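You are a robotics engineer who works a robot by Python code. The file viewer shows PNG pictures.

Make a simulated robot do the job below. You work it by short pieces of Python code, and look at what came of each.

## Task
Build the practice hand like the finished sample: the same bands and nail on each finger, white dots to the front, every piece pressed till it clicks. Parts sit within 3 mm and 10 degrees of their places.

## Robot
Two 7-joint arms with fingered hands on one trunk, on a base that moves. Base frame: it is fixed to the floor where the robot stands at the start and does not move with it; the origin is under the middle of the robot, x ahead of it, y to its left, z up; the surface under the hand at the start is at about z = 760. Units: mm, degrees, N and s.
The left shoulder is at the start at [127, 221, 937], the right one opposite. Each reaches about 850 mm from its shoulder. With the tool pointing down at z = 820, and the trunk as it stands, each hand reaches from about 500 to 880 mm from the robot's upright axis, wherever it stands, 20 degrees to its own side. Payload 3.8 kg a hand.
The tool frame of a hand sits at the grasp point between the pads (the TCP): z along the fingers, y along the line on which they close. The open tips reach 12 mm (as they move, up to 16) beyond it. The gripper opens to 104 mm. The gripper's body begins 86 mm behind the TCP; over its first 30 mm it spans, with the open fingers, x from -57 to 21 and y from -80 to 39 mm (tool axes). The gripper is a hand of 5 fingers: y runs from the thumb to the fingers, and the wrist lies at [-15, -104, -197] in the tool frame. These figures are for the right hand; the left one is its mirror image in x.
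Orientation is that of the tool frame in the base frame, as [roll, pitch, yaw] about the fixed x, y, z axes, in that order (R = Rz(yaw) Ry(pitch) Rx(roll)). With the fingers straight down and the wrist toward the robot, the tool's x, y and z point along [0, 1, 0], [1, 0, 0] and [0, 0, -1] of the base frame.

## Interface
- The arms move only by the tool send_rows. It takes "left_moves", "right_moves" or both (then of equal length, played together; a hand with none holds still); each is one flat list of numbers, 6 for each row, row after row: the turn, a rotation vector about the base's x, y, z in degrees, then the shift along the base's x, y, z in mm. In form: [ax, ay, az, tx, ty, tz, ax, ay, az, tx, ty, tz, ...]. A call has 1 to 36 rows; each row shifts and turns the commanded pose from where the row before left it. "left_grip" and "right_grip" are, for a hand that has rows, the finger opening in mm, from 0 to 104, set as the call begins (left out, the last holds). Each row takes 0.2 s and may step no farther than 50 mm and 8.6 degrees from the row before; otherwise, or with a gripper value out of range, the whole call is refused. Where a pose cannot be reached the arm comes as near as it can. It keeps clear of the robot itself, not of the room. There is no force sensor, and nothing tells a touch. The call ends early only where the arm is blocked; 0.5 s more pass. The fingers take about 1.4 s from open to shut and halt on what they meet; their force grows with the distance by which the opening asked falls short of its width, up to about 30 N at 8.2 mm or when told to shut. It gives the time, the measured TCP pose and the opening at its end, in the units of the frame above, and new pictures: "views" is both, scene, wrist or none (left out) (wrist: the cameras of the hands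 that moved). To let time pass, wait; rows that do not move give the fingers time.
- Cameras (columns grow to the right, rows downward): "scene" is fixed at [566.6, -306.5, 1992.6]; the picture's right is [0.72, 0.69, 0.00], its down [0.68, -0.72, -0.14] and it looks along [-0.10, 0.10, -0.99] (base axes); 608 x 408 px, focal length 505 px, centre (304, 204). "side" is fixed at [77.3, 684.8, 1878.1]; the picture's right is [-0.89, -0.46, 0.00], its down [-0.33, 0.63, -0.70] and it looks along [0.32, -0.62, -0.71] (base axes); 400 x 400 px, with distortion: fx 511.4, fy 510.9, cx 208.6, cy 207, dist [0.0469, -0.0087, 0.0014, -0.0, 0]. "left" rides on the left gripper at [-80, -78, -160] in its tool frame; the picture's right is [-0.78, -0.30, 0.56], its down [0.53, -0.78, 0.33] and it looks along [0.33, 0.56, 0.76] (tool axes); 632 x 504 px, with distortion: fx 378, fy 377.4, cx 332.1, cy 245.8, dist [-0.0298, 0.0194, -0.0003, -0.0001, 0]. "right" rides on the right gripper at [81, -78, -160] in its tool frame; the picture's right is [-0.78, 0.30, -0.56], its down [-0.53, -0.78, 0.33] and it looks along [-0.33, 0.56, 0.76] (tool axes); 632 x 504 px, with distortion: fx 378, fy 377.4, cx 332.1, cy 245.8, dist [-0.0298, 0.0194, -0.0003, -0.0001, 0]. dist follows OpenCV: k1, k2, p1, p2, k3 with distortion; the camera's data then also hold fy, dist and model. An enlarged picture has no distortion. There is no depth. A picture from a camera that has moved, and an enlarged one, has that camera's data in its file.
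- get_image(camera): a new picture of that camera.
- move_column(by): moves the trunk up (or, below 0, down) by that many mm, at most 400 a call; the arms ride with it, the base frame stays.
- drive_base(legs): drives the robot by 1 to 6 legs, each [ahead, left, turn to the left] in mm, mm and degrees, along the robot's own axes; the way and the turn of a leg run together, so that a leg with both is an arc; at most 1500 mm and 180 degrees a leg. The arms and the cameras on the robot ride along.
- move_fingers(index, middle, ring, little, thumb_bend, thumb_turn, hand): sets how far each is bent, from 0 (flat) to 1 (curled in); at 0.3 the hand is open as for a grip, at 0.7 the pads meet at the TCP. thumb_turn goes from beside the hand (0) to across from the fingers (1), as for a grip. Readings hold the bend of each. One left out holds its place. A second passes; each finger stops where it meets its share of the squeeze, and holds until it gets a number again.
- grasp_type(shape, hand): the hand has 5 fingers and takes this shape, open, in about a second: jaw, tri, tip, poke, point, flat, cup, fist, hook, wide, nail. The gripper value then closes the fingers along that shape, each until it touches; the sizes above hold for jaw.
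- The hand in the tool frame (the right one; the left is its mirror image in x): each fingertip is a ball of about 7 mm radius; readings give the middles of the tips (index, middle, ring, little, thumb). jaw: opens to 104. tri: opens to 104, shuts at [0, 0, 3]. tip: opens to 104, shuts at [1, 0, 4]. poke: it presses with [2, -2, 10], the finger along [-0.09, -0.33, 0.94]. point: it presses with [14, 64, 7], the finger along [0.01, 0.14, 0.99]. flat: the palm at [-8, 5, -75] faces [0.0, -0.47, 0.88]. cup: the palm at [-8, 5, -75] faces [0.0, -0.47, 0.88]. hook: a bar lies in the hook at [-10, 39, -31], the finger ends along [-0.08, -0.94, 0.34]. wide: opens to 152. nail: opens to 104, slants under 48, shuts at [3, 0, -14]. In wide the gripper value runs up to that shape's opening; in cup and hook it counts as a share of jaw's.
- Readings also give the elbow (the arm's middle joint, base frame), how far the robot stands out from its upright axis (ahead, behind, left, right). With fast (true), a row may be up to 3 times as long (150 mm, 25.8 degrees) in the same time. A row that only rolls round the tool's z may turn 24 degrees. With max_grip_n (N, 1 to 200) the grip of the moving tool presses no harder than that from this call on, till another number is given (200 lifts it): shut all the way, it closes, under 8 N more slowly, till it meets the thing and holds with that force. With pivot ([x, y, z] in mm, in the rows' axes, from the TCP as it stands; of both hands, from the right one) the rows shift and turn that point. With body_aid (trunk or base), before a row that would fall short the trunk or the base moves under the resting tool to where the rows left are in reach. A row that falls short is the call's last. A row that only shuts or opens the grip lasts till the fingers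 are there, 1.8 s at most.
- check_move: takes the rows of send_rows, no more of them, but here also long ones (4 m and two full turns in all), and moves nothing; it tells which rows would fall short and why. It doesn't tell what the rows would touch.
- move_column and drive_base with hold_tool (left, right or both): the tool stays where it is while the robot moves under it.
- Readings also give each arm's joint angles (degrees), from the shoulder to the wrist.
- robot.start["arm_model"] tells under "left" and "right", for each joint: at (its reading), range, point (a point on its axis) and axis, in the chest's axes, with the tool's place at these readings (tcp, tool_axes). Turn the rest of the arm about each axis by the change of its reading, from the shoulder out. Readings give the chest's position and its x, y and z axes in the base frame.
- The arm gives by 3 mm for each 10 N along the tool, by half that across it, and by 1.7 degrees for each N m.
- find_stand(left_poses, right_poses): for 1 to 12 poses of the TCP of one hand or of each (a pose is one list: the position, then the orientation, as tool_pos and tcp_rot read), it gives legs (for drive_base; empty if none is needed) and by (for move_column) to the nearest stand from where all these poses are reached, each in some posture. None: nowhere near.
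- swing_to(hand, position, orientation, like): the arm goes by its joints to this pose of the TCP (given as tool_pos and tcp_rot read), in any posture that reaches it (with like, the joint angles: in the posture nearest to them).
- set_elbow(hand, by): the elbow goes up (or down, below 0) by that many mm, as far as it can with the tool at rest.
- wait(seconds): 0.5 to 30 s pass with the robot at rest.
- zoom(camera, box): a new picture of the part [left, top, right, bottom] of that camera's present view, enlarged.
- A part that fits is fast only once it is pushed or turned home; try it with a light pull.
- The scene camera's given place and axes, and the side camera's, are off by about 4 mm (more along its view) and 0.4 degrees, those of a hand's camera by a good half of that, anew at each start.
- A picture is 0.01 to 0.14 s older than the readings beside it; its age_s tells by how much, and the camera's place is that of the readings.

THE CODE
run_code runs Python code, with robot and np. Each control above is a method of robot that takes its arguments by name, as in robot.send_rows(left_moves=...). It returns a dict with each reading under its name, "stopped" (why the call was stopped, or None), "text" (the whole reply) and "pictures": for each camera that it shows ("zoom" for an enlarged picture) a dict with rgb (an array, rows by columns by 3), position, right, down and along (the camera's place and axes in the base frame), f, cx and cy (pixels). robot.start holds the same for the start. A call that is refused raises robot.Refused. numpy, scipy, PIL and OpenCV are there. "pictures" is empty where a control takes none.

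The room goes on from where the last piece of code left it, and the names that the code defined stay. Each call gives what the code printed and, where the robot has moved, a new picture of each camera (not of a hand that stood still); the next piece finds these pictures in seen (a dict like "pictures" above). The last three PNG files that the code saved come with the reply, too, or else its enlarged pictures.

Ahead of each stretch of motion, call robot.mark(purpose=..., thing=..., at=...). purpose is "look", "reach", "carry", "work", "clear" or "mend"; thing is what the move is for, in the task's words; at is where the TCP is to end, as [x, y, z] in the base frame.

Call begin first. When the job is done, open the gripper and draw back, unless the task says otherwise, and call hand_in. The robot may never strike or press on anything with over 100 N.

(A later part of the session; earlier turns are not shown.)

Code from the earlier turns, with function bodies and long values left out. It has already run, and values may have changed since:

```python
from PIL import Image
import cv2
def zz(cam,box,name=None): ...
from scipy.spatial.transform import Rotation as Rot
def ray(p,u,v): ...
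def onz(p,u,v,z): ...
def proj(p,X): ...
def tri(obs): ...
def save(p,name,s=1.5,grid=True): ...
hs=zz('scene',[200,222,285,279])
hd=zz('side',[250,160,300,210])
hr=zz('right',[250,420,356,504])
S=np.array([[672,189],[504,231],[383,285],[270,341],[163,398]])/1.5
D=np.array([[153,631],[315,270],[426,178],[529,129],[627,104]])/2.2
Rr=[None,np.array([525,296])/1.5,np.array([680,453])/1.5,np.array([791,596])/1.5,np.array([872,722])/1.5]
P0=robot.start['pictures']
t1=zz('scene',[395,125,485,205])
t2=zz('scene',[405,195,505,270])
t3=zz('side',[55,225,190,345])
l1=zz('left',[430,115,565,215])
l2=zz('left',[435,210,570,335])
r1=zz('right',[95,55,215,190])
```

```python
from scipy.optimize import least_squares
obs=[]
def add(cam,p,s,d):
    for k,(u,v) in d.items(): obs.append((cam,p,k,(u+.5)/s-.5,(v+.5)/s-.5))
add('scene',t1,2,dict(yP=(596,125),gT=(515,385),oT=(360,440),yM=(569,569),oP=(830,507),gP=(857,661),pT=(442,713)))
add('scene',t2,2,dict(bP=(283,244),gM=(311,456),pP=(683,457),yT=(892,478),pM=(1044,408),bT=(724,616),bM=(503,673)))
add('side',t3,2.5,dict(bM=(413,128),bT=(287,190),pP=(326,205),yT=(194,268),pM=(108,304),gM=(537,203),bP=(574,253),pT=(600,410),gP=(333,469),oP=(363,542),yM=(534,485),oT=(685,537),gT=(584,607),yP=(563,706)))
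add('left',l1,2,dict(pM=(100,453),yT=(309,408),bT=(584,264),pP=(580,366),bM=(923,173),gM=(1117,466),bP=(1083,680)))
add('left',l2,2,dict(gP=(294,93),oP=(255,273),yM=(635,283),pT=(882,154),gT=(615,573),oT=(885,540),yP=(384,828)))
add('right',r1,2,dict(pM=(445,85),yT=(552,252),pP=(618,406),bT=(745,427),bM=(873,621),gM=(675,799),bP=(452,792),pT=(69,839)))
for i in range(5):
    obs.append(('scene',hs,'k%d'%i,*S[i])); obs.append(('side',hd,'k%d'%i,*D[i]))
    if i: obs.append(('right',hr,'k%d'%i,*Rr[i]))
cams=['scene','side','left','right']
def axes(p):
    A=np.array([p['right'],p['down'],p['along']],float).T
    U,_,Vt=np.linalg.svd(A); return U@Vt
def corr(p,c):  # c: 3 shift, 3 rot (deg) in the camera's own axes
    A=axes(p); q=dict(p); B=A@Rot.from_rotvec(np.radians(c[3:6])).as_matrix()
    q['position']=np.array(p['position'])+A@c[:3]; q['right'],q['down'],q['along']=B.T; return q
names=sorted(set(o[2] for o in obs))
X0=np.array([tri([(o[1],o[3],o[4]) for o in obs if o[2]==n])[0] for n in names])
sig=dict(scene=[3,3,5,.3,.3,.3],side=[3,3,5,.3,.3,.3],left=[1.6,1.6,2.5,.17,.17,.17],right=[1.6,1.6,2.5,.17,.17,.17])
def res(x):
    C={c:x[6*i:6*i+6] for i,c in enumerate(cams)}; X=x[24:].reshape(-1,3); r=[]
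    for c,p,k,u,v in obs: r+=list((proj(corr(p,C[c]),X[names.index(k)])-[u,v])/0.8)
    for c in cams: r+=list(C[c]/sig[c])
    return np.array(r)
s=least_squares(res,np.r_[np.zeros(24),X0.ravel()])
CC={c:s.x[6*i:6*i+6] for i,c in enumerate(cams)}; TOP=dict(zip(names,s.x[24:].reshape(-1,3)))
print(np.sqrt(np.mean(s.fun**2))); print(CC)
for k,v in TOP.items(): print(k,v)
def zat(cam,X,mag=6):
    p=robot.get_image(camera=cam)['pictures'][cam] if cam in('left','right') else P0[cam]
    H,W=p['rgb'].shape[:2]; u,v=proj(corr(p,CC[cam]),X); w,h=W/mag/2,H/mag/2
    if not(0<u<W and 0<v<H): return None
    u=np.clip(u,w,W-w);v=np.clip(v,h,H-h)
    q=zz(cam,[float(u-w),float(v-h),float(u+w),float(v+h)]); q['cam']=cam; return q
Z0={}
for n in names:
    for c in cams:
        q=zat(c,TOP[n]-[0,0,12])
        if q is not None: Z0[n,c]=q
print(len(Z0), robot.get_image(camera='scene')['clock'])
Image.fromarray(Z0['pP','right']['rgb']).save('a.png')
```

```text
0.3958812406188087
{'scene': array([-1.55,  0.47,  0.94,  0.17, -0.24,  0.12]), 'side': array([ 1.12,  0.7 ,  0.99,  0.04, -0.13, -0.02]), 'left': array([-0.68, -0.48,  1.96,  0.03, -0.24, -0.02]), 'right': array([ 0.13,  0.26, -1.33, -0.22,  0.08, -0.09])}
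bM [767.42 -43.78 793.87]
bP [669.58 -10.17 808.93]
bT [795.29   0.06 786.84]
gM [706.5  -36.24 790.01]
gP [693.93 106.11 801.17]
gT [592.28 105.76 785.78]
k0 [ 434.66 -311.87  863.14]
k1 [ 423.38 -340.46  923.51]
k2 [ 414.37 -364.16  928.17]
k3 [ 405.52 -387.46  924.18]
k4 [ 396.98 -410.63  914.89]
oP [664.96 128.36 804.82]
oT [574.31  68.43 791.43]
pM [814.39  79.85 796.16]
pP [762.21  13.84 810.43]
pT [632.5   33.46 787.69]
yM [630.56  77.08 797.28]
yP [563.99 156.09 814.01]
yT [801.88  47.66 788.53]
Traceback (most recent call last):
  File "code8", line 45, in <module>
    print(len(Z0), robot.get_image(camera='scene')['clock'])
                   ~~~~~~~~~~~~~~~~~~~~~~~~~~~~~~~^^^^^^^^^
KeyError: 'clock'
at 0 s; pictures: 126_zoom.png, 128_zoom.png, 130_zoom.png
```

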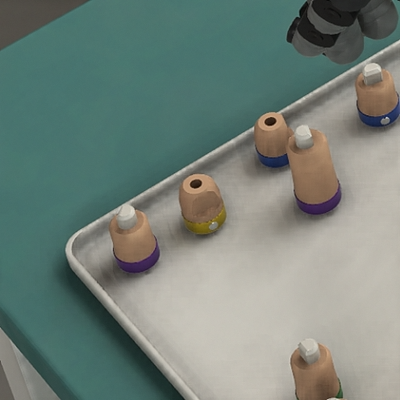

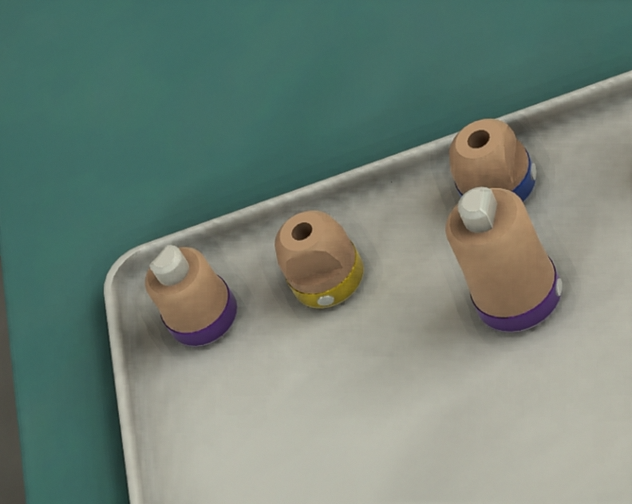

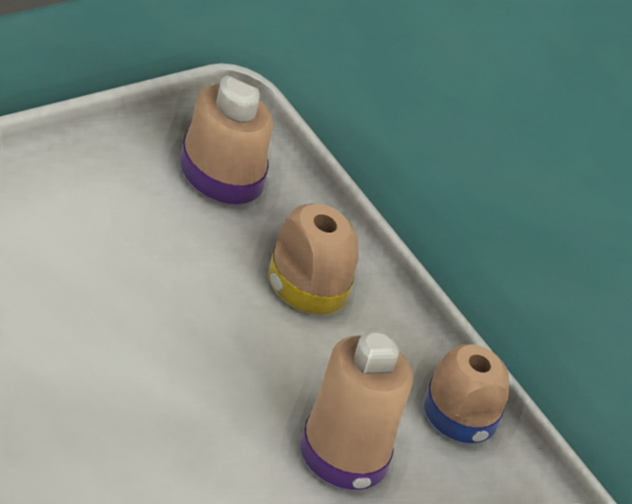

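```python
def cc(q): return corr(q,CC[q['cam']])
def rect(p,X,half=35,ppm=8,up=(0,0,1),W=None):
    """virtual pinhole camera at the same place, looking at X, upright; returns picture dict"""
    o=np.array(p['position']); d=np.array(X,float)-o; L=np.linalg.norm(d); d/=L
    r=np.cross(d,up); r/=np.linalg.norm(r); dn=np.cross(d,r)
    n=int(2*half*ppm); m=n if W is None else int(2*W*ppm); f=ppm*L
    uu,vv=np.meshgrid(np.arange(m),np.arange(n))
    Pts=o+((uu-m/2)/f)[...,None]*r+((vv-n/2)/f)[...,None]*dn+d
    uv=proj(p,Pts.reshape(-1,3)).reshape(n,m,2).astype(np.float32)
    im=cv2.remap(p['rgb'],uv[...,0],uv[...,1],cv2.INTER_CUBIC)
    return dict(rgb=im,position=o,right=r,down=dn,along=d,f=f,cx=m/2,cy=n/2)
def draw(p,curves,col=(255,0,0),im=None):
    im=p['rgb'].copy() if im is None else im
    for c in curves:
        uv=np.atleast_2d(proj(p,c)); cv2.polylines(im,[np.round(uv*16).astype(np.int32)],False,col,1,cv2.LINE_AA,4)
    return im
def circ(c,r,n=48,R=np.eye(3)):
    t=np.linspace(0,2*np.pi,n+1); return np.array(c)+np.stack([r*np.cos(t),r*np.sin(t),0*t],1)@R.T
def tile(ims,nc):
    h=max(i.shape[0] for i in ims);w=max(i.shape[1] for i in ims); nr=-(-len(ims)//nc)
    o=np.zeros((nr*h,nc*w,3),np.uint8)
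    for k,i in enumerate(ims): o[k//nc*h:k//nc*h+i.shape[0],k%nc*w:k%nc*w+i.shape[1]]=i
    return o
def put(im,name): Image.fromarray(im).save(name)
for nm,fn in (('pP','a.png'),('yT','b.png'),('bM','c.png')):
    ims=[]
    for c in cams:
        T=TOP[nm]; v=rect(cc(Z0[nm,c]),[T[0],T[1],(T[2]+762)/2],28,10)
        im=draw(v,[circ([T[0],T[1],762],10),circ(T,4),np.array([[T[0],T[1],762],T])])
        ims.append(im)
    put(tile(ims,2),fn)
```

```text
at 0 s; pictures: a.png, b.png, c.png
```

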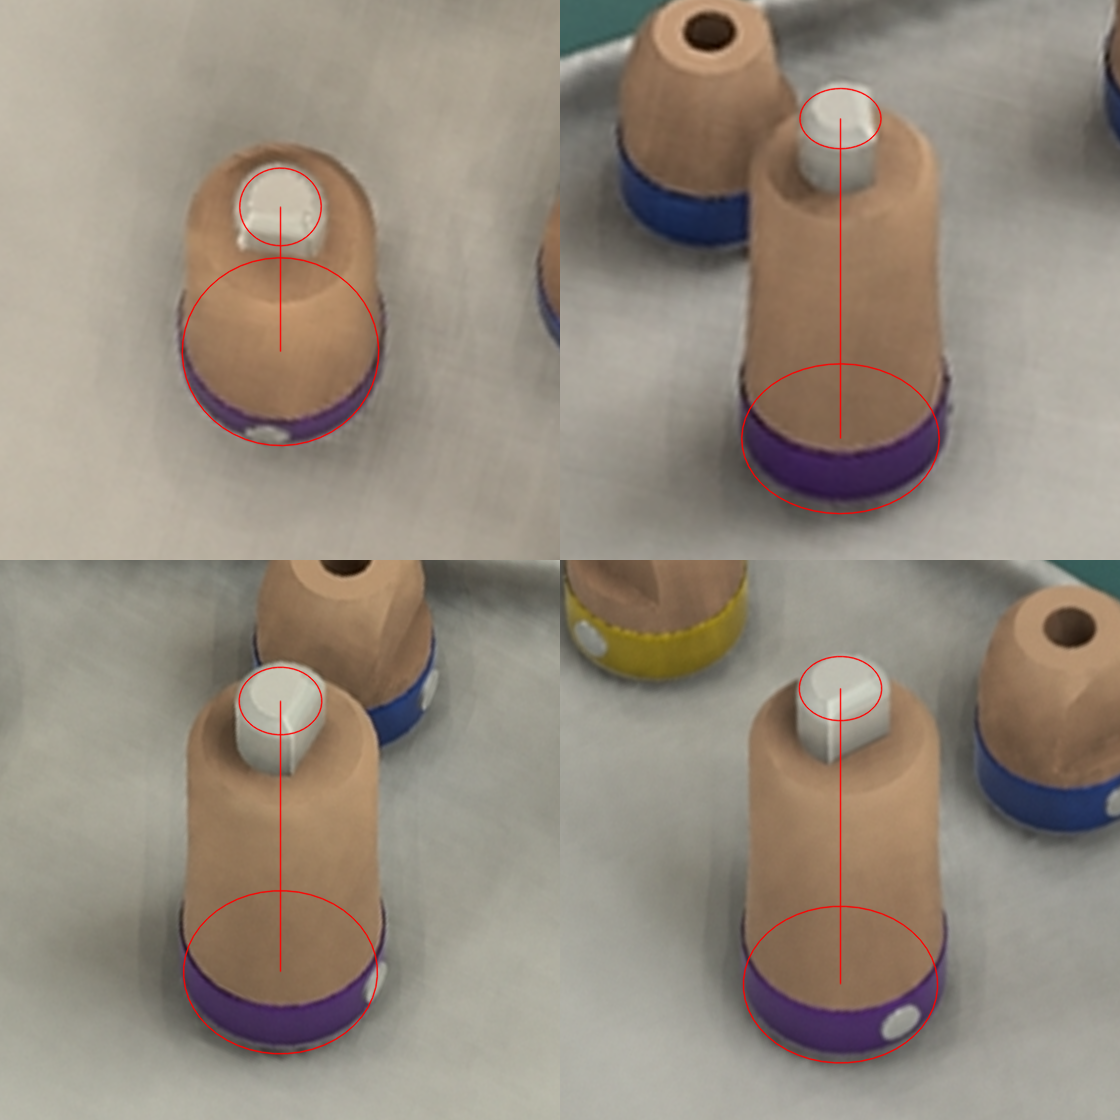

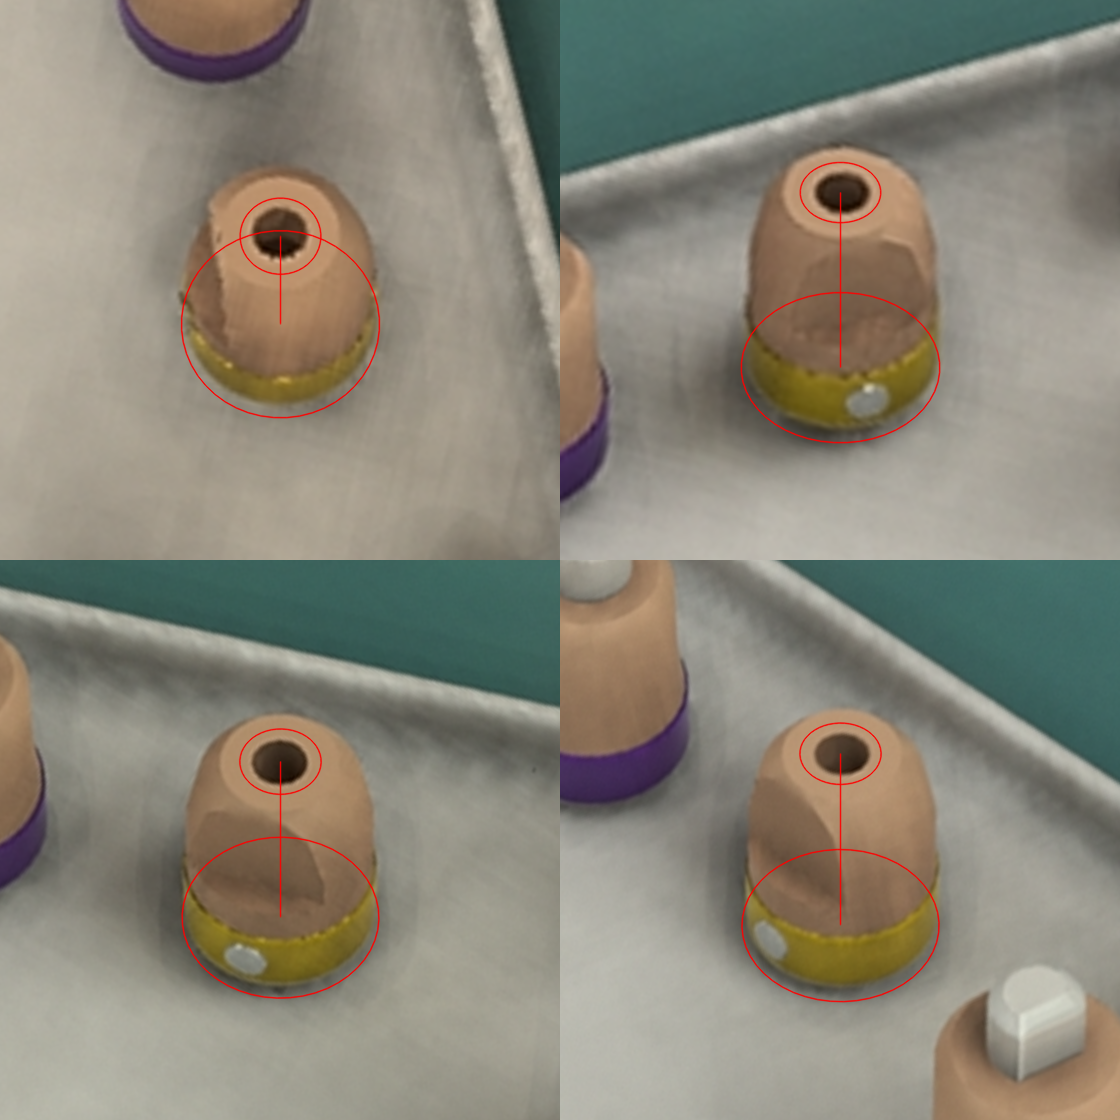

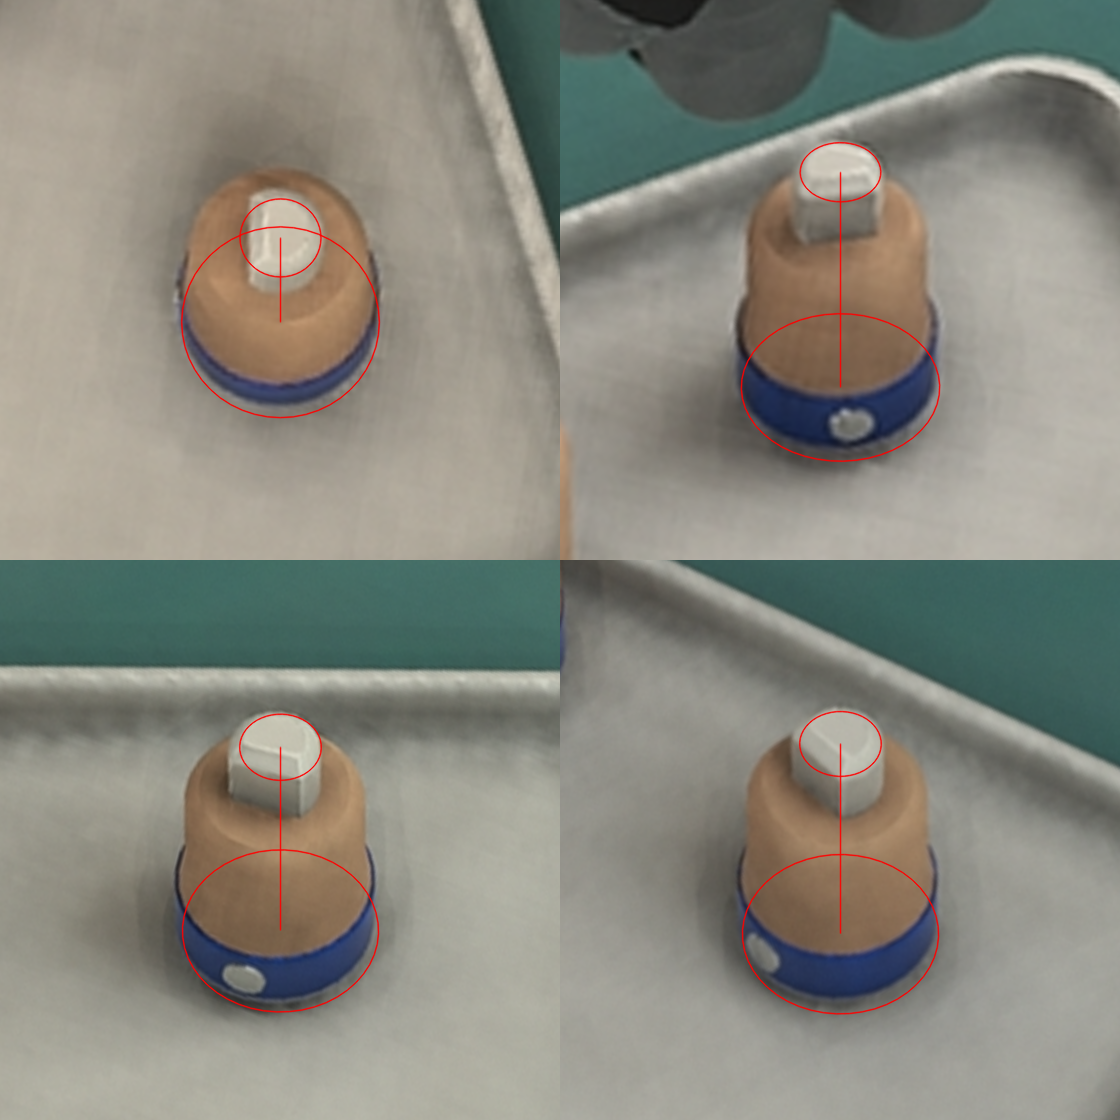

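```python
AM=robot.start['arm_model']
def rodr(a,t):
    K=np.array([[0,-a[2],a[1]],[a[2],0,-a[0]],[-a[1],a[0],0]]); return np.eye(3)+np.sin(t)*K+(1-np.cos(t))*K@K
MD={}
for h in('left','right'):
    m=AM[h]; ax=np.array(m['axis']); ax/=np.linalg.norm(ax,axis=1)[:,None]
    U,_,Vt=np.linalg.svd(np.array(m['tool_axes']).T)
    MD[h]=dict(q0=np.array(m['at']),ax=ax,pt=np.array(m['point']),p=np.array(m['tcp']),R=U@Vt,lo=np.array(m['range'])[:,0],hi=np.array(m['range'])[:,1])
def fk(h,q,full=False):
    m=MD[h]; R=np.eye(3); t=np.zeros(3); A=[];Pp=[]
    for i in range(7):
        A.append(R@m['ax'][i]); Pp.append(R@m['pt'][i]+t)
        Ri=rodr(m['ax'][i],np.radians(q[i]-m['q0'][i])); t=t+R@(m['pt'][i]-Ri@m['pt'][i]); R=R@Ri
    p=R@m['p']+t; Rt=R@m['R']
    return (p,Rt,np.array(A),np.array(Pp)) if full else (p,Rt)
def Rh(h): # tool down, heading h of tool y
    c,s=np.cos(np.radians(h)),np.sin(np.radians(h)); return np.array([[-s,c,0],[c,s,0],[0,0,-1.]])
def ik(h,p,R,q,chest,it=60,marg=3):
    cp,cR=chest; p=cR.T@(np.array(p)-cp); R=cR.T@R; m=MD[h]; q=np.array(q,float); lo=m['lo']+marg; hi=m['hi']-marg
    for k in range(it):
        pp,RR,A,Pp=fk(h,q,True); e=np.r_[p-pp,200*Rot.from_matrix(R@RR.T).as_rotvec()]
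        if np.linalg.norm(e)<0.3: break
        J=np.r_[np.cross(A,pp-Pp).T,200*A.T]; free=np.ones(7,bool)
        for _ in range(4):
            Jf=J*free; dq=np.degrees(Jf.T@np.linalg.solve(Jf@Jf.T+100*np.eye(6),e))
            bad=free&(((q<=lo+1e-6)&(dq<0))|((q>=hi-1e-6)&(dq>0)))
            if not bad.any(): break
            free&=~bad
        dq*=min(1,20/(np.abs(dq).max()+1e-9)); q=np.clip(q+dq,lo,hi)
    return q,np.linalg.norm(e)
def mkchest(x,y,z,pitch,yaw=0,base=(0,0)):
    Rz=Rot.from_euler('z',yaw,degrees=True).as_matrix()
    return Rz@np.array([x,y,z])+[base[0],base[1],0], Rz@Rot.from_euler('y',pitch,degrees=True).as_matrix()
print(fk('left',MD['left']['q0']), Rh(0))
for h in('left','right'):
    for qq in (np.zeros(7),):
        print(h,fk(h,qq,True))
def span(h,p,chest,h0=0):
    best=None
    seeds=[MD[h]['q0'],MD['left']['q0'],MD['right']['q0']]
    q,e=ik(h,p,Rh(h0),MD[h]['q0'],chest,150)
    if e>1: return None
    out=[]
    for sg in(-1,1):
        qq=q.copy();a=h0
        while abs(a-h0)<300:
            q2,e=ik(h,p,Rh(a+5*sg),qq,chest)
            if e>1: break
            qq=q2;a+=5*sg
        out.append(a)
    return out
for z,pit,x in((952,24.5,91),(1100,18,70),(1230,10,40),(1350,0,0)):
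    ch=mkchest(x,0,z,pit)
    print(z,[ (n,span('left',[*TOP[n][:2],785],ch)) for n in('yP','yM','oT','pM','bT')],'| hand',[span('left',[414,-364,zz_],ch,-60) for zz_ in(950,1010)],[span('right',[414,-364,zz_],ch,-20) for zz_ in(950,1010)])
```

```text
(array([278.2, 165.4, 351.7]), array([[-0.  ,  0.91,  0.42],
       [ 1.  ,  0.  , -0.  ],
       [-0.  ,  0.42, -0.91]])) [[-0.  1.  0.]
 [ 1.  0.  0.]
 [ 0.  0. -1.]]
left (array([   4.73,  206.08, -840.39]), array([[ 0. ,  0.8, -0.6],
       [ 1. , -0. ,  0. ],
       [-0. , -0.6, -0.8]]), array([[ 0., -1.,  0.],
       [ 1.,  0.,  0.],
       [-0., -0.,  1.],
       [-0., -1., -0.],
       [-0., -0.,  1.],
       [-0., -1., -0.],
       [-0., -0.,  1.]]), array([[  39.6 ,  152.1 ,    0.1 ],
       [  39.6 ,  221.1 ,    0.1 ],
       [  39.64,  221.06,  -87.51],
       [  69.27,  221.13, -291.99],
       [  39.76,  221.11, -396.91],
       [  39.86,  221.06, -619.96],
       [  39.91,  221.08, -675.  ]]))
right (array([   4.67, -206.16, -840.34]), array([[-0. ,  0.8, -0.6],
       [ 1. ,  0. , -0. ],
       [-0. , -0.6, -0.8]]), array([[ 0., -1.,  0.],
       [-1.,  0., -0.],
       [ 0.,  0., -1.],
       [ 0., -1.,  0.],
       [ 0., -0., -1.],
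       [ 0., -1.,  0.],
       [ 0., -0., -1.]]), array([[  39.6 , -152.1 ,    0.1 ],
       [  39.6 , -221.1 ,    0.1 ],
       [  39.61, -221.15,  -87.52],
       [  69.24, -221.12, -291.94],
       [  39.71, -221.1 , -396.89],
       [  39.84, -221.08, -619.97],
       [  39.91, -221.1 , -674.95]]))
952 [('yP', [-210, 130]), ('yM', [-155, 125]), ('oT', [-210, 130]), ('pM', [-40, 35]), ('bT', [-45, 25])] | hand [None, None] [[-30, 130], [-100, 110]]
1100 [('yP', [-210, 110]), ('yM', [-135, 120]), ('oT', [-210, 110]), ('pM', None), ('bT', None)] | hand [None, None] [None, [-20, 135]]
1230 [('yP', [-140, 140]), ('yM', [-90, 80]), ('oT', [-125, 105]), ('pM', None), ('bT', None)] | hand [None, None] [[-120, 205], None]
1350 [('yP', [-70, 70]), ('yM', [-10, 0]), ('oT', [-30, 45]), ('pM', None), ('bT', None)] | hand [None, None] [[-145, 195], [-125, 195]]
at 0 s; pictures: none, as the robot has not moved
```

```python
FR=159.3
def sample(p,X):
    uv=np.atleast_2d(proj(p,X)).astype(np.float32)
    return cv2.remap(p['rgb'].astype(np.float32),uv[:,0][None],uv[:,1][None],cv2.INTER_LINEAR)[0]
def unwrap(p,c,r,z0,z1,ppm=6):
    th=np.radians(np.arange(0,360,1.)); zs=np.arange(z1,z0,-1/ppm)
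    X=np.stack([c[0]+r*np.cos(th)[None]+0*zs[:,None],c[1]+r*np.sin(th)[None]+0*zs[:,None],zs[:,None]+0*th[None]],-1)
    uv=proj(p,X.reshape(-1,3)).reshape(len(zs),360,2).astype(np.float32)
    im=cv2.remap(p['rgb'],uv[...,0],uv[...,1],cv2.INTER_CUBIC)
    d=np.array(p['position'])[:2]-c[:2]; vis=np.cos(th-np.arctan2(d[1],d[0]))>0
    im[:,~vis]//=4; return im
parts=[n for n in names if n[0]!='k']
for fn,ns in(('a.png',parts[:7]),('b.png',parts[7:])):
    ims=[]
    for n in ns:
        col=[]
        for c in('scene','side','left','right'):
            if (n,c) in Z0: col.append(unwrap(cc(Z0[n,c]),TOP[n],10.5,762,773,4))
        im=np.concatenate(col+[np.zeros((14,360,3),np.uint8)],0).copy()
        for a in range(0,360,30): cv2.putText(im,str(a),(a,im.shape[0]-2),0,0.3,(255,255,0),1); cv2.line(im,(a,im.shape[0]-16),(a,im.shape[0]-10),(255,255,0))
        cv2.putText(im,n,(2,14),0,0.5,(255,0,0),2); ims.append(im)
    put(cv2.resize(tile(ims,2),None,fx=1.6,fy=1.6),fn)
q=zz('side',[180,150,400,400]); save(q,'c.png',2.2)
```

```text
at 0 s; pictures: a.png, b.png, c.png
```

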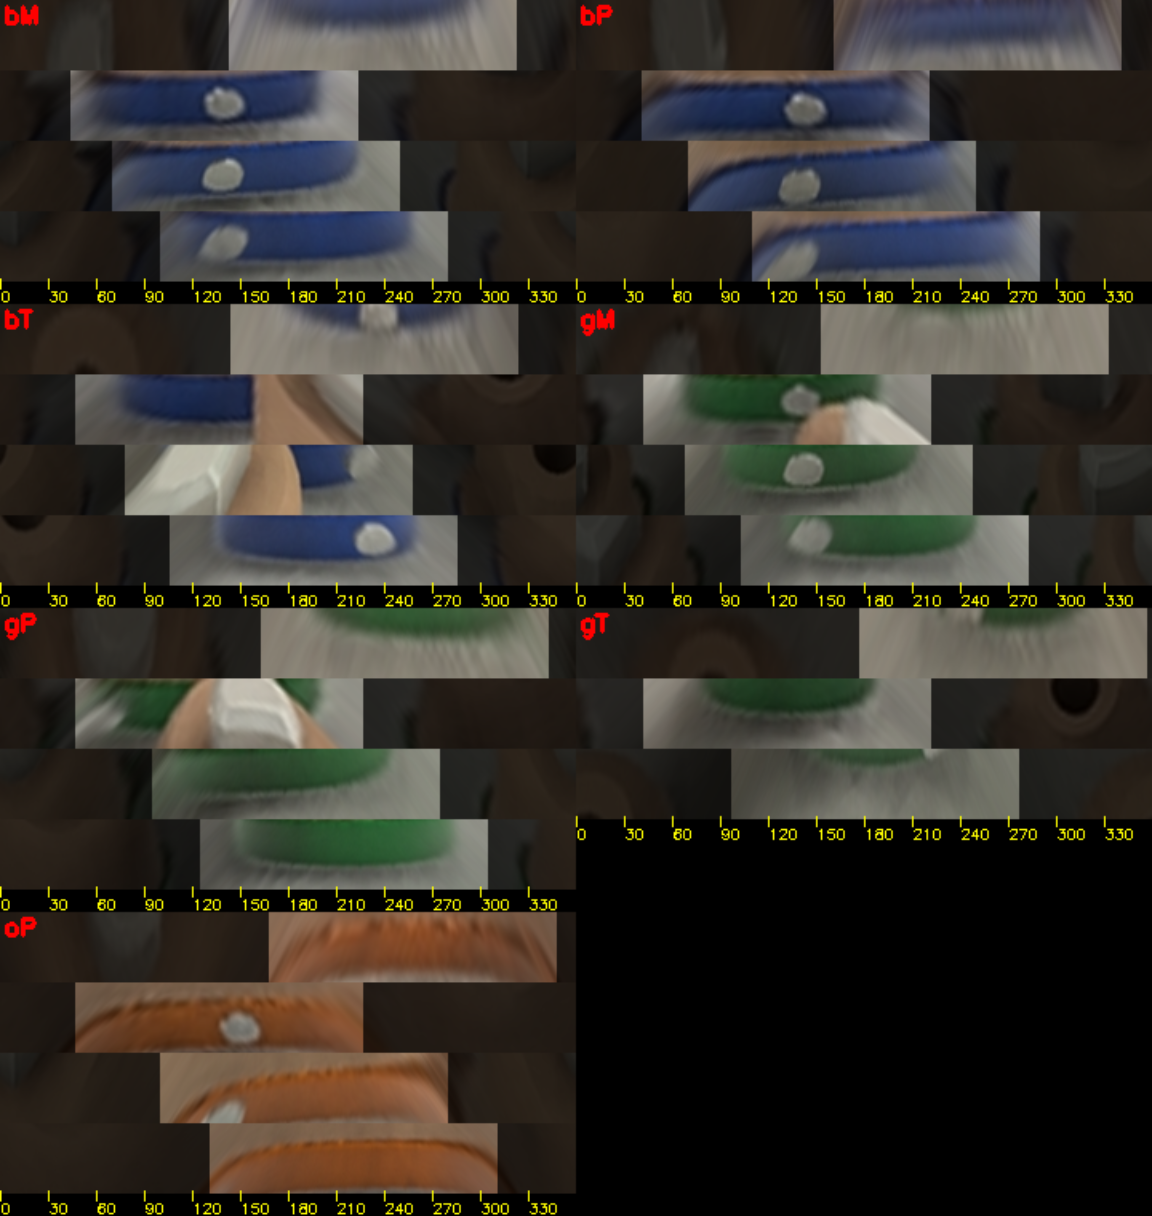

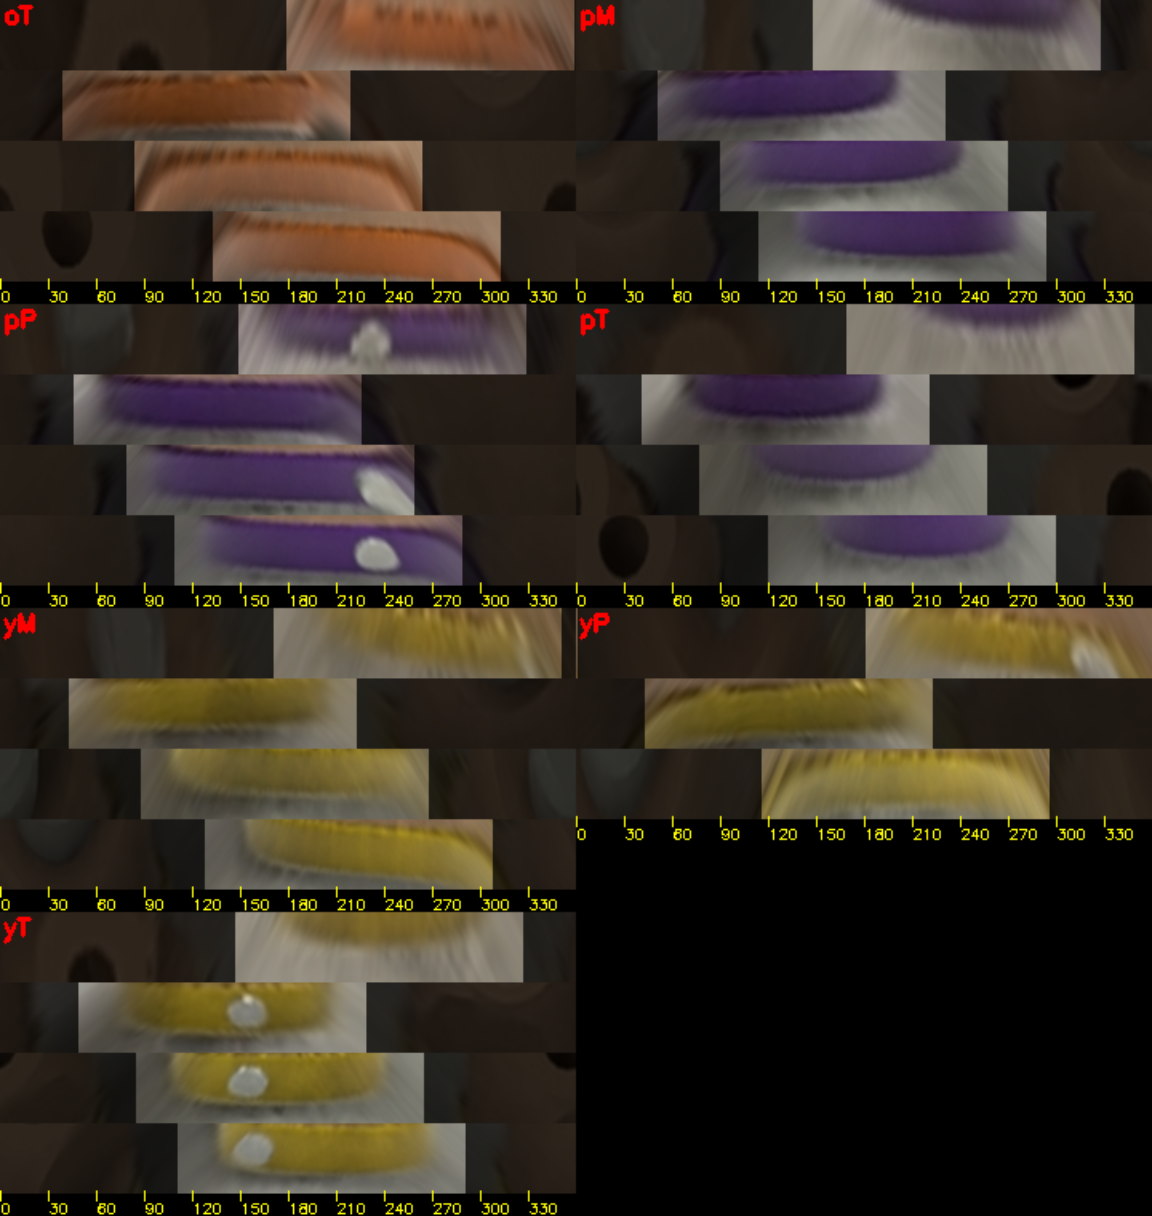

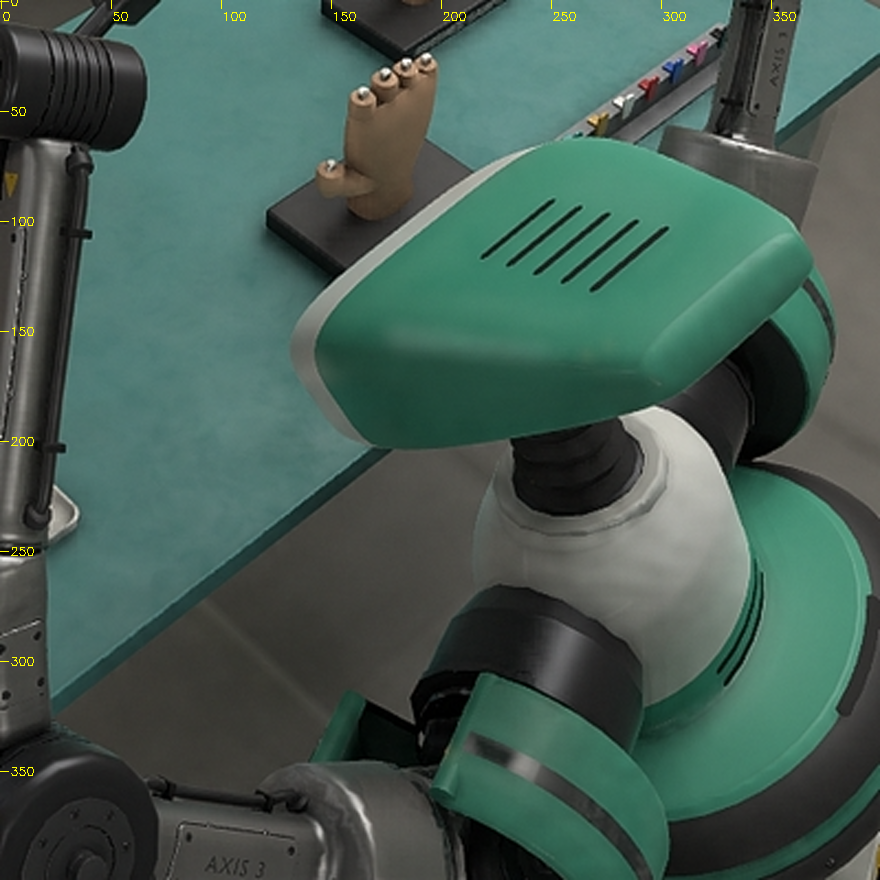

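```python
PHI=dict(bM=140,bP=142,bT=235,gM=141,gP=68,gT=235,oP=150,oT=15,pM=15,pP=233,pT=50,yM=335,yP=320,yT=155)
A_=np.array([np.cos(np.radians(FR-180)),np.sin(np.radians(FR-180)),0]); L_=np.array([-A_[1],A_[0],0]); UP=np.array([0,0,1.])
def wrap(a): return (np.array(a)+180)%360-180
R0={h:fk(h,np.zeros(7))[1] for h in MD}; WT={h:R0[h].T@(np.array([39.8,221.1*(1 if h=='left' else -1),-620])-fk(h,np.zeros(7))[0]) for h in MD}
print(WT)
def Rv(a,t):
    a=np.array(a,float); K=np.array([[0,-a[2],a[1]],[a[2],0,-a[0]],[-a[1],a[0],0]]); t=np.array(t)[...,None,None]
    return np.eye(3)+np.sin(t)*K+(1-np.cos(t))*(K@K)
E0=np.array([29.6,0,-292.]); F0=np.array([-29.5,0,-328.]); l1_=np.linalg.norm(E0); l2_=np.linalg.norm(F0)
b0=np.arctan2(29.6,292)+np.arctan2(29.5,328)
PSI=np.radians(np.arange(0,360,5.))
def aik(h,p,R,chest):
    """all postures: q (4,N,7), elbow in base (N,3)"""
    cp,cR=chest; sg=1 if h=='left' else -1
    Sh=np.array([39.6,221.1*sg,0]); Rc=cR.T@R; W=cR.T@(np.array(p)-cp)+Rc@WT[h]-Sh; d=np.linalg.norm(W)
    c=(d*d-l1_**2-l2_**2)/(2*l1_*l2_)
    if abs(c)>=1: return None
    q4=np.arccos(c)+b0; R4=rodr([0,-1,0],q4); Wq=E0+R4@F0
    u=W/d; v=np.cross(Wq/d,u); Rr_=Rot.from_rotvec(v/np.linalg.norm(v)*np.arccos(np.clip(Wq@u/d,-1,1))).as_matrix()
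    Rs=Rv(u,PSI)@Rr_
    e=Rot.from_matrix(Rs).as_euler('YXZ',degrees=True); w=Rot.from_matrix((Rs@R4).transpose(0,2,1)@Rc@R0[h].T).as_euler('ZYZ',degrees=True)
    Q=[]
    for e_ in (e,np.c_[e[:,0]+180,180-e[:,1],e[:,2]+180]):
        for w_ in (w,np.c_[w[:,0]+180,-w[:,1],w[:,2]+180]):
            q=np.c_[-e_[:,0],sg*e_[:,1],sg*e_[:,2],np.full(len(e),np.degrees(q4)),sg*w_[:,0],-w_[:,1],sg*w_[:,2]]
            q=wrap(q); q[:,0]=(q[:,0]+128)%360-128; Q.append(q)
    return np.array(Q),(Rs@E0+Sh)@cR.T+cp,(Rs@E0+Sh)
def margin(h,p,R,chest):
    o=aik(h,p,R,chest)
    if o is None: return np.full((4,len(PSI)),-99.)
    Q,E,Ec=o; m=np.minimum(Q-MD[h]['lo'],MD[h]['hi']-Q); m[...,3]=np.minimum(Q[...,3]-22,144-Q[...,3]); m=m.min(-1)
    sg=1 if h=='left' else -1
    m=np.minimum(m,(E[:,2]-880)/3); m=np.minimum(m,(np.maximum(sg*Ec[:,1]-200,Ec[:,0]-260))/3)
    return m
import warnings; warnings.filterwarnings('ignore')
ch0=(np.array(robot.start['chest position']),np.array(robot.start['chest axes']).T)
Q,E,_=aik('left',robot.start['left_tool_pos'],Rh(0),ch0); Qf=Q.reshape(-1,7); print(Qf[np.abs(Qf-MD['left']['q0']).max(1).argmin()])
Q,E,_=aik('right',robot.start['right_tool_pos'],Rh(0),ch0); Qf=Q.reshape(-1,7); print(Qf[np.abs(Qf-MD['right']['q0']).max(1).argmin()])
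HS=np.arange(-180,180,10)
def line(h,p,ch): return ''.join((lambda m:'#' if m>10 else '+' if m>2 else '.')(margin(h,p,Rh(a+FR-180),ch).max()) for a in HS)
def stance(a,l,yaw,z):
    t=(z-952)/406; b=a*A_+l*L_
    return mkchest(91*(1-t),0,z,24.5*(1-t),yaw+FR-180,b[:2])
for n in TOP: print(n,(TOP[n]@A_).round(),(TOP[n]@L_).round(),wrap(FR-PHI.get(n,FR)).round(),end=' | ')
print()
for st in [(100,0,0,952),(100,0,0,1100),(100,0,0,1230),(130,0,0,1350)]:
    ch=stance(*st); print(st); print('      '+'-180     -90      0        90')
    for n,z in (('yP',790),('oT',778),('yM',780),('pM',780),('bT',778),('k0',880),('k2',950),('k4',1000)):
        print(n,'  ',line('left',[*TOP[n][:2],z],ch),'  ',line('right',[*TOP[n][:2],z],ch))
```

```text
{'left': array([  15.02, -104.55, -197.16]), 'right': array([ -14.96, -104.46, -197.16])}
[ 159.3    39.56  -71.2    86.27   94.9  -114.01   48.77]
[ 22.65 138.3   53.04  93.62 125.63 -89.98  39.61]
bM 733.0 230.0 19.0 | bP 630.0 227.0 17.0 | bT 744.0 281.0 -76.0 | gM 674.0 216.0 18.0 | gP 612.0 345.0 91.0 | gT 517.0 308.0 -76.0 | k0 517.0 -138.0 0.0 | k1 516.0 -169.0 0.0 | k2 516.0 -194.0 0.0 | k3 516.0 -219.0 0.0 | k4 517.0 -244.0 0.0 | oP 577.0 355.0 9.0 | oT 513.0 267.0 144.0 | pM 734.0 363.0 144.0 | pP 708.0 282.0 -74.0 | pT 580.0 255.0 109.0 | yM 563.0 295.0 -176.0 | yP 472.0 345.0 -161.0 | yT 733.0 328.0 4.0 | 
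(100, 0, 0, 952)
      -180     -90      0        90
yP    #############++..............++#####    ....................................
oT    ############++............+++#######    ....................++#########++...
yM    ###############+++.....+++#####++###    .....................+++####++......
pM    ......+#######################+++++.    ....................................
bT    .....+########################++++..    ....................................
k0    ++###############++.................    #+++++++++++++++......+++###########
k2    ....++########++....................    ..........+++##+++++++############++
k4    ....................................    ..........++###################++...
(100, 0, 0, 1100)
      -180     -90      0        90
yP    ###############++.........+++#######    ....................................
oT    ###############++......+++##########    ...................++#########++....
yM    ###################+++##############    .....................++++++++.......
pM    .........+######################....    ....................................
bT    ........+######################+....    ....................................
k0    ######################+++........+++    #############++........++###########
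k2    .++################+++..............    ############++........+++###########
k4    ....++##########+++.................    ++++++++++##++......+++#############
(100, 0, 0, 1230)
      -180     -90      0        90
yP    ####################################    ....................................
oT    ####################################    ....................+++####++.......
yM    ####################################    ....................................
pM    .............###############........    ....................................
bT    ............+##############+........    ....................................
k0    +#####################+++...........    #################++++###############
k2    ..++################++..............    #############++++..++++#############
k4    ....++###########++.................    ############+++.....+++#############
(130, 0, 0, 1350)
      -180     -90      0        90
yP    ####################################    ....................................
oT    ####################################    ....................................
yM    .....+#############################+    ....................................
pM    .................+#####+............    ....................................
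bT    ................+######.............    ....................................
k0    ...+#################++.............    ####################################
k2    ....+##############++...............    ####################################
k4    .....+###########++.................    ###############+++++################
at 0 s; pictures: none, as the robot has not moved
```

```python
robot.mark(purpose='reach',thing='finger pieces (shape the hand for them)',at=robot.start['left_tool_pos'])
r=robot.grasp_type(shape='tri',hand='left'); print(r['text'])
robot.mark(purpose='reach',thing='nails (shape the hand for them)',at=robot.start['right_tool_pos'])
r=robot.grasp_type(shape='tip',hand='right'); print(r['text'])
save(zz('side',[80,140,200,260]),'a.png',2); save(zz('side',[190,60,300,170]),'b.png',2); save(zz('scene',[250,130,380,240]),'c.png',1.5)
```

```text
clock: 0.9
left_tool_pos: [490.4, 165.5, 1156.8]
left_tcp_rot: [180.0, 0.0, 90.0]
left_opening: 101.9
left_shape: tri
left_bend: [0.31, 0.3, 0.92, 0.92, 0.3, 0.97]
left_fingertips: [[-7.7, 58.3, 3.0], [9.2, 58.6, 4.0], [25.0, -7.6, -49.4], [36.0, -8.9, -54.4], [0.2, -58.7, 1.6]]
left_joint angles: [157.8, 39.2, -69.0, 86.4, 93.6, -115.2, 48.9]
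left_elbow: [300.1, 382.6, 1112.1]
right_tool_pos: [460.7, -191.9, 1146.7]
right_tcp_rot: [179.9, 0.1, 90.1]
right_opening: 103.4
right_shape: jaw
right_bend: [0.3, 0.3, 0.3, 0.3, 0.3, 0.97]
right_fingertips: [[5.5, 57.9, 3.8], [-11.2, 58.7, 3.9], [-27.6, 59.3, 0.3], [-42.9, 57.4, -18.7], [0.0, -59.4, 2.3]]
right_joint angles: [21.2, 137.5, 55.2, 93.8, 124.3, -90.9, 40.3]
right_elbow: [157.9, -397.0, 1167.2]
trunk travel left (down, up): [-50.0, 406.0]
robot x, y, heading: [1.7, -1.3, 0.3]
stands out: [566.0, 316.0, 461.0, 480.0]
chest position: [90.8, 0.2, 952.4]
chest axes: [[0.9097, 0.0, -0.4153], [0.0, 1.0, 0.0], [0.4153, 0.0, 0.9097]]
clock: 1.8
left_tool_pos: [490.4, 165.5, 1156.8]
left_tcp_rot: [180.0, 0.0, 90.0]
left_opening: 101.9
left_shape: tri
left_bend: [0.31, 0.3, 0.95, 0.96, 0.3, 0.97]
left_fingertips: [[-7.7, 58.3, 3.0], [9.2, 58.6, 4.0], [25.6, -6.4, -55.6], [36.0, -7.8, -61.4], [0.7, -60.0, 2.8]]
left_joint angles: [157.8, 39.2, -69.0, 86.4, 93.6, -115.2, 48.9]
left_elbow: [300.1, 382.6, 1112.1]
right_tool_pos: [460.6, -191.9, 1146.8]
right_tcp_rot: [179.9, 0.1, 90.1]
right_opening: 103.3
right_shape: tip
right_bend: [0.31, 0.9, 0.92, 0.92, 0.3, 0.97]
right_fingertips: [[-0.2, 58.0, 3.4], [-9.0, -4.2, -42.6], [-25.0, -7.9, -49.5], [-35.9, -8.0, -56.0], [0.0, -59.4, 2.3]]
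right_joint angles: [21.2, 137.5, 55.2, 93.8, 124.3, -90.9, 40.3]
right_elbow: [157.9, -397.0, 1167.2]
trunk travel left (down, up): [-50.0, 406.0]
robot x, y, heading: [1.7, -1.3, 0.3]
stands out: [566.0, 316.0, 461.0, 480.0]
chest position: [90.8, 0.2, 952.4]
chest axes: [[0.9097, 0.0, -0.4153], [0.0, 1.0, 0.0], [0.4153, 0.0, 0.9097]]
at 2 s; pictures: scene, side, a.png, b.png, c.png
```

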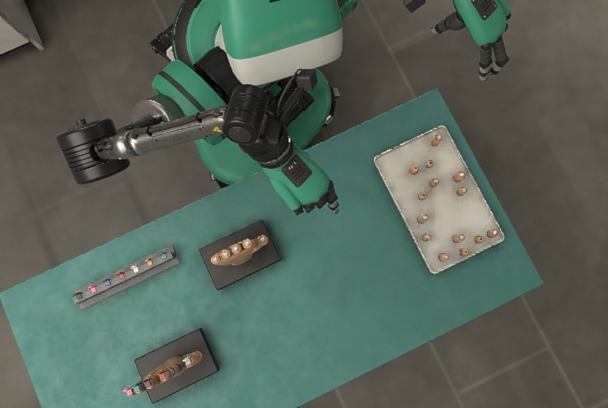

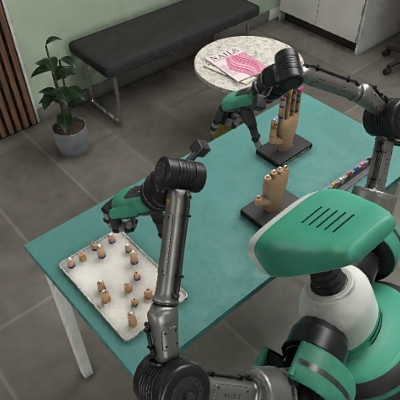

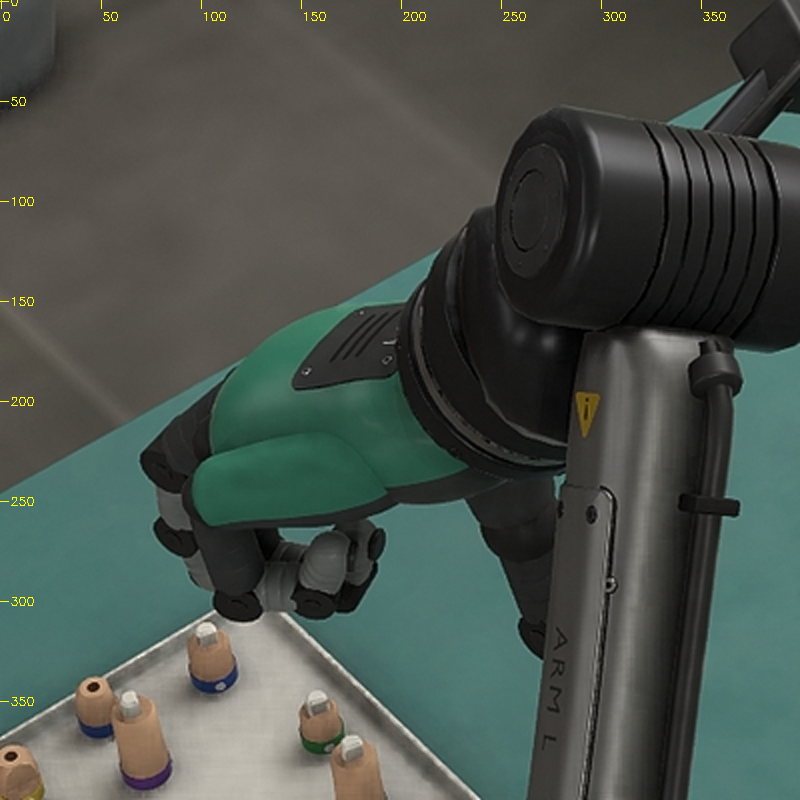

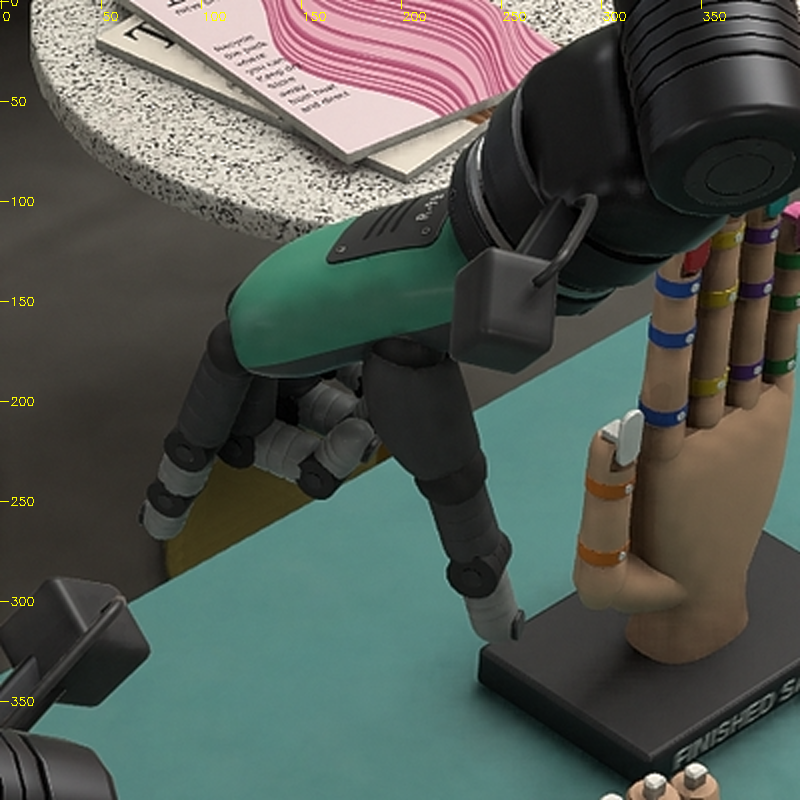

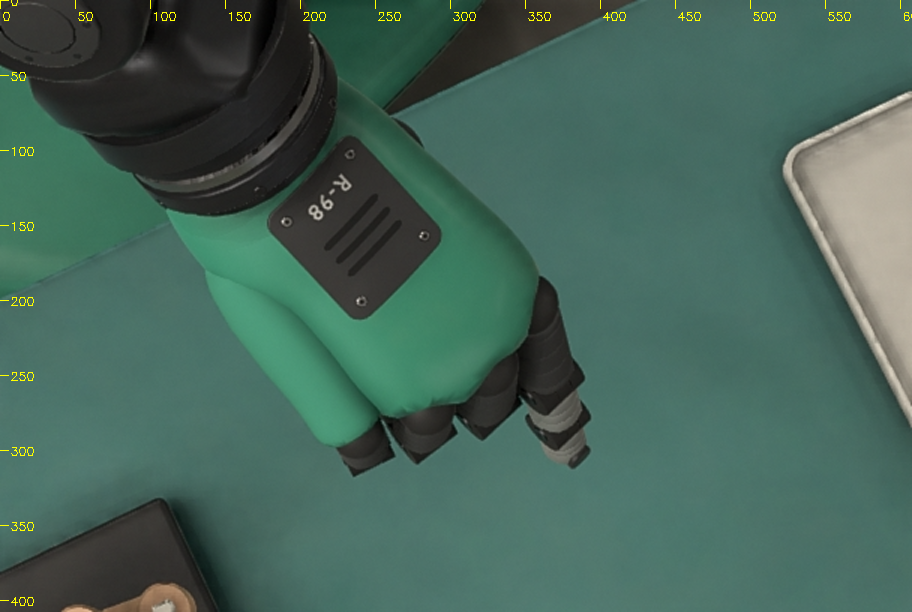

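```python
n1=zz('side',[320,152,372,204]); n1['cam']='side'; save(n1,'a.png',2.5)
n2=zz('scene',[70,262,140,309]); n2['cam']='scene'
n3=zz('scene',[115,240,185,287]); n3['cam']='scene'
put(cv2.resize(tile([n2['rgb'],n3['rgb']],1),None,fx=1.5,fy=1.5,interpolation=cv2.INTER_CUBIC),'b.png')
q=zz('scene',[130,0,400,200]); save(q,'c.png',1.8)
```

```text
at 2 s; pictures: a.png, b.png, c.png
```

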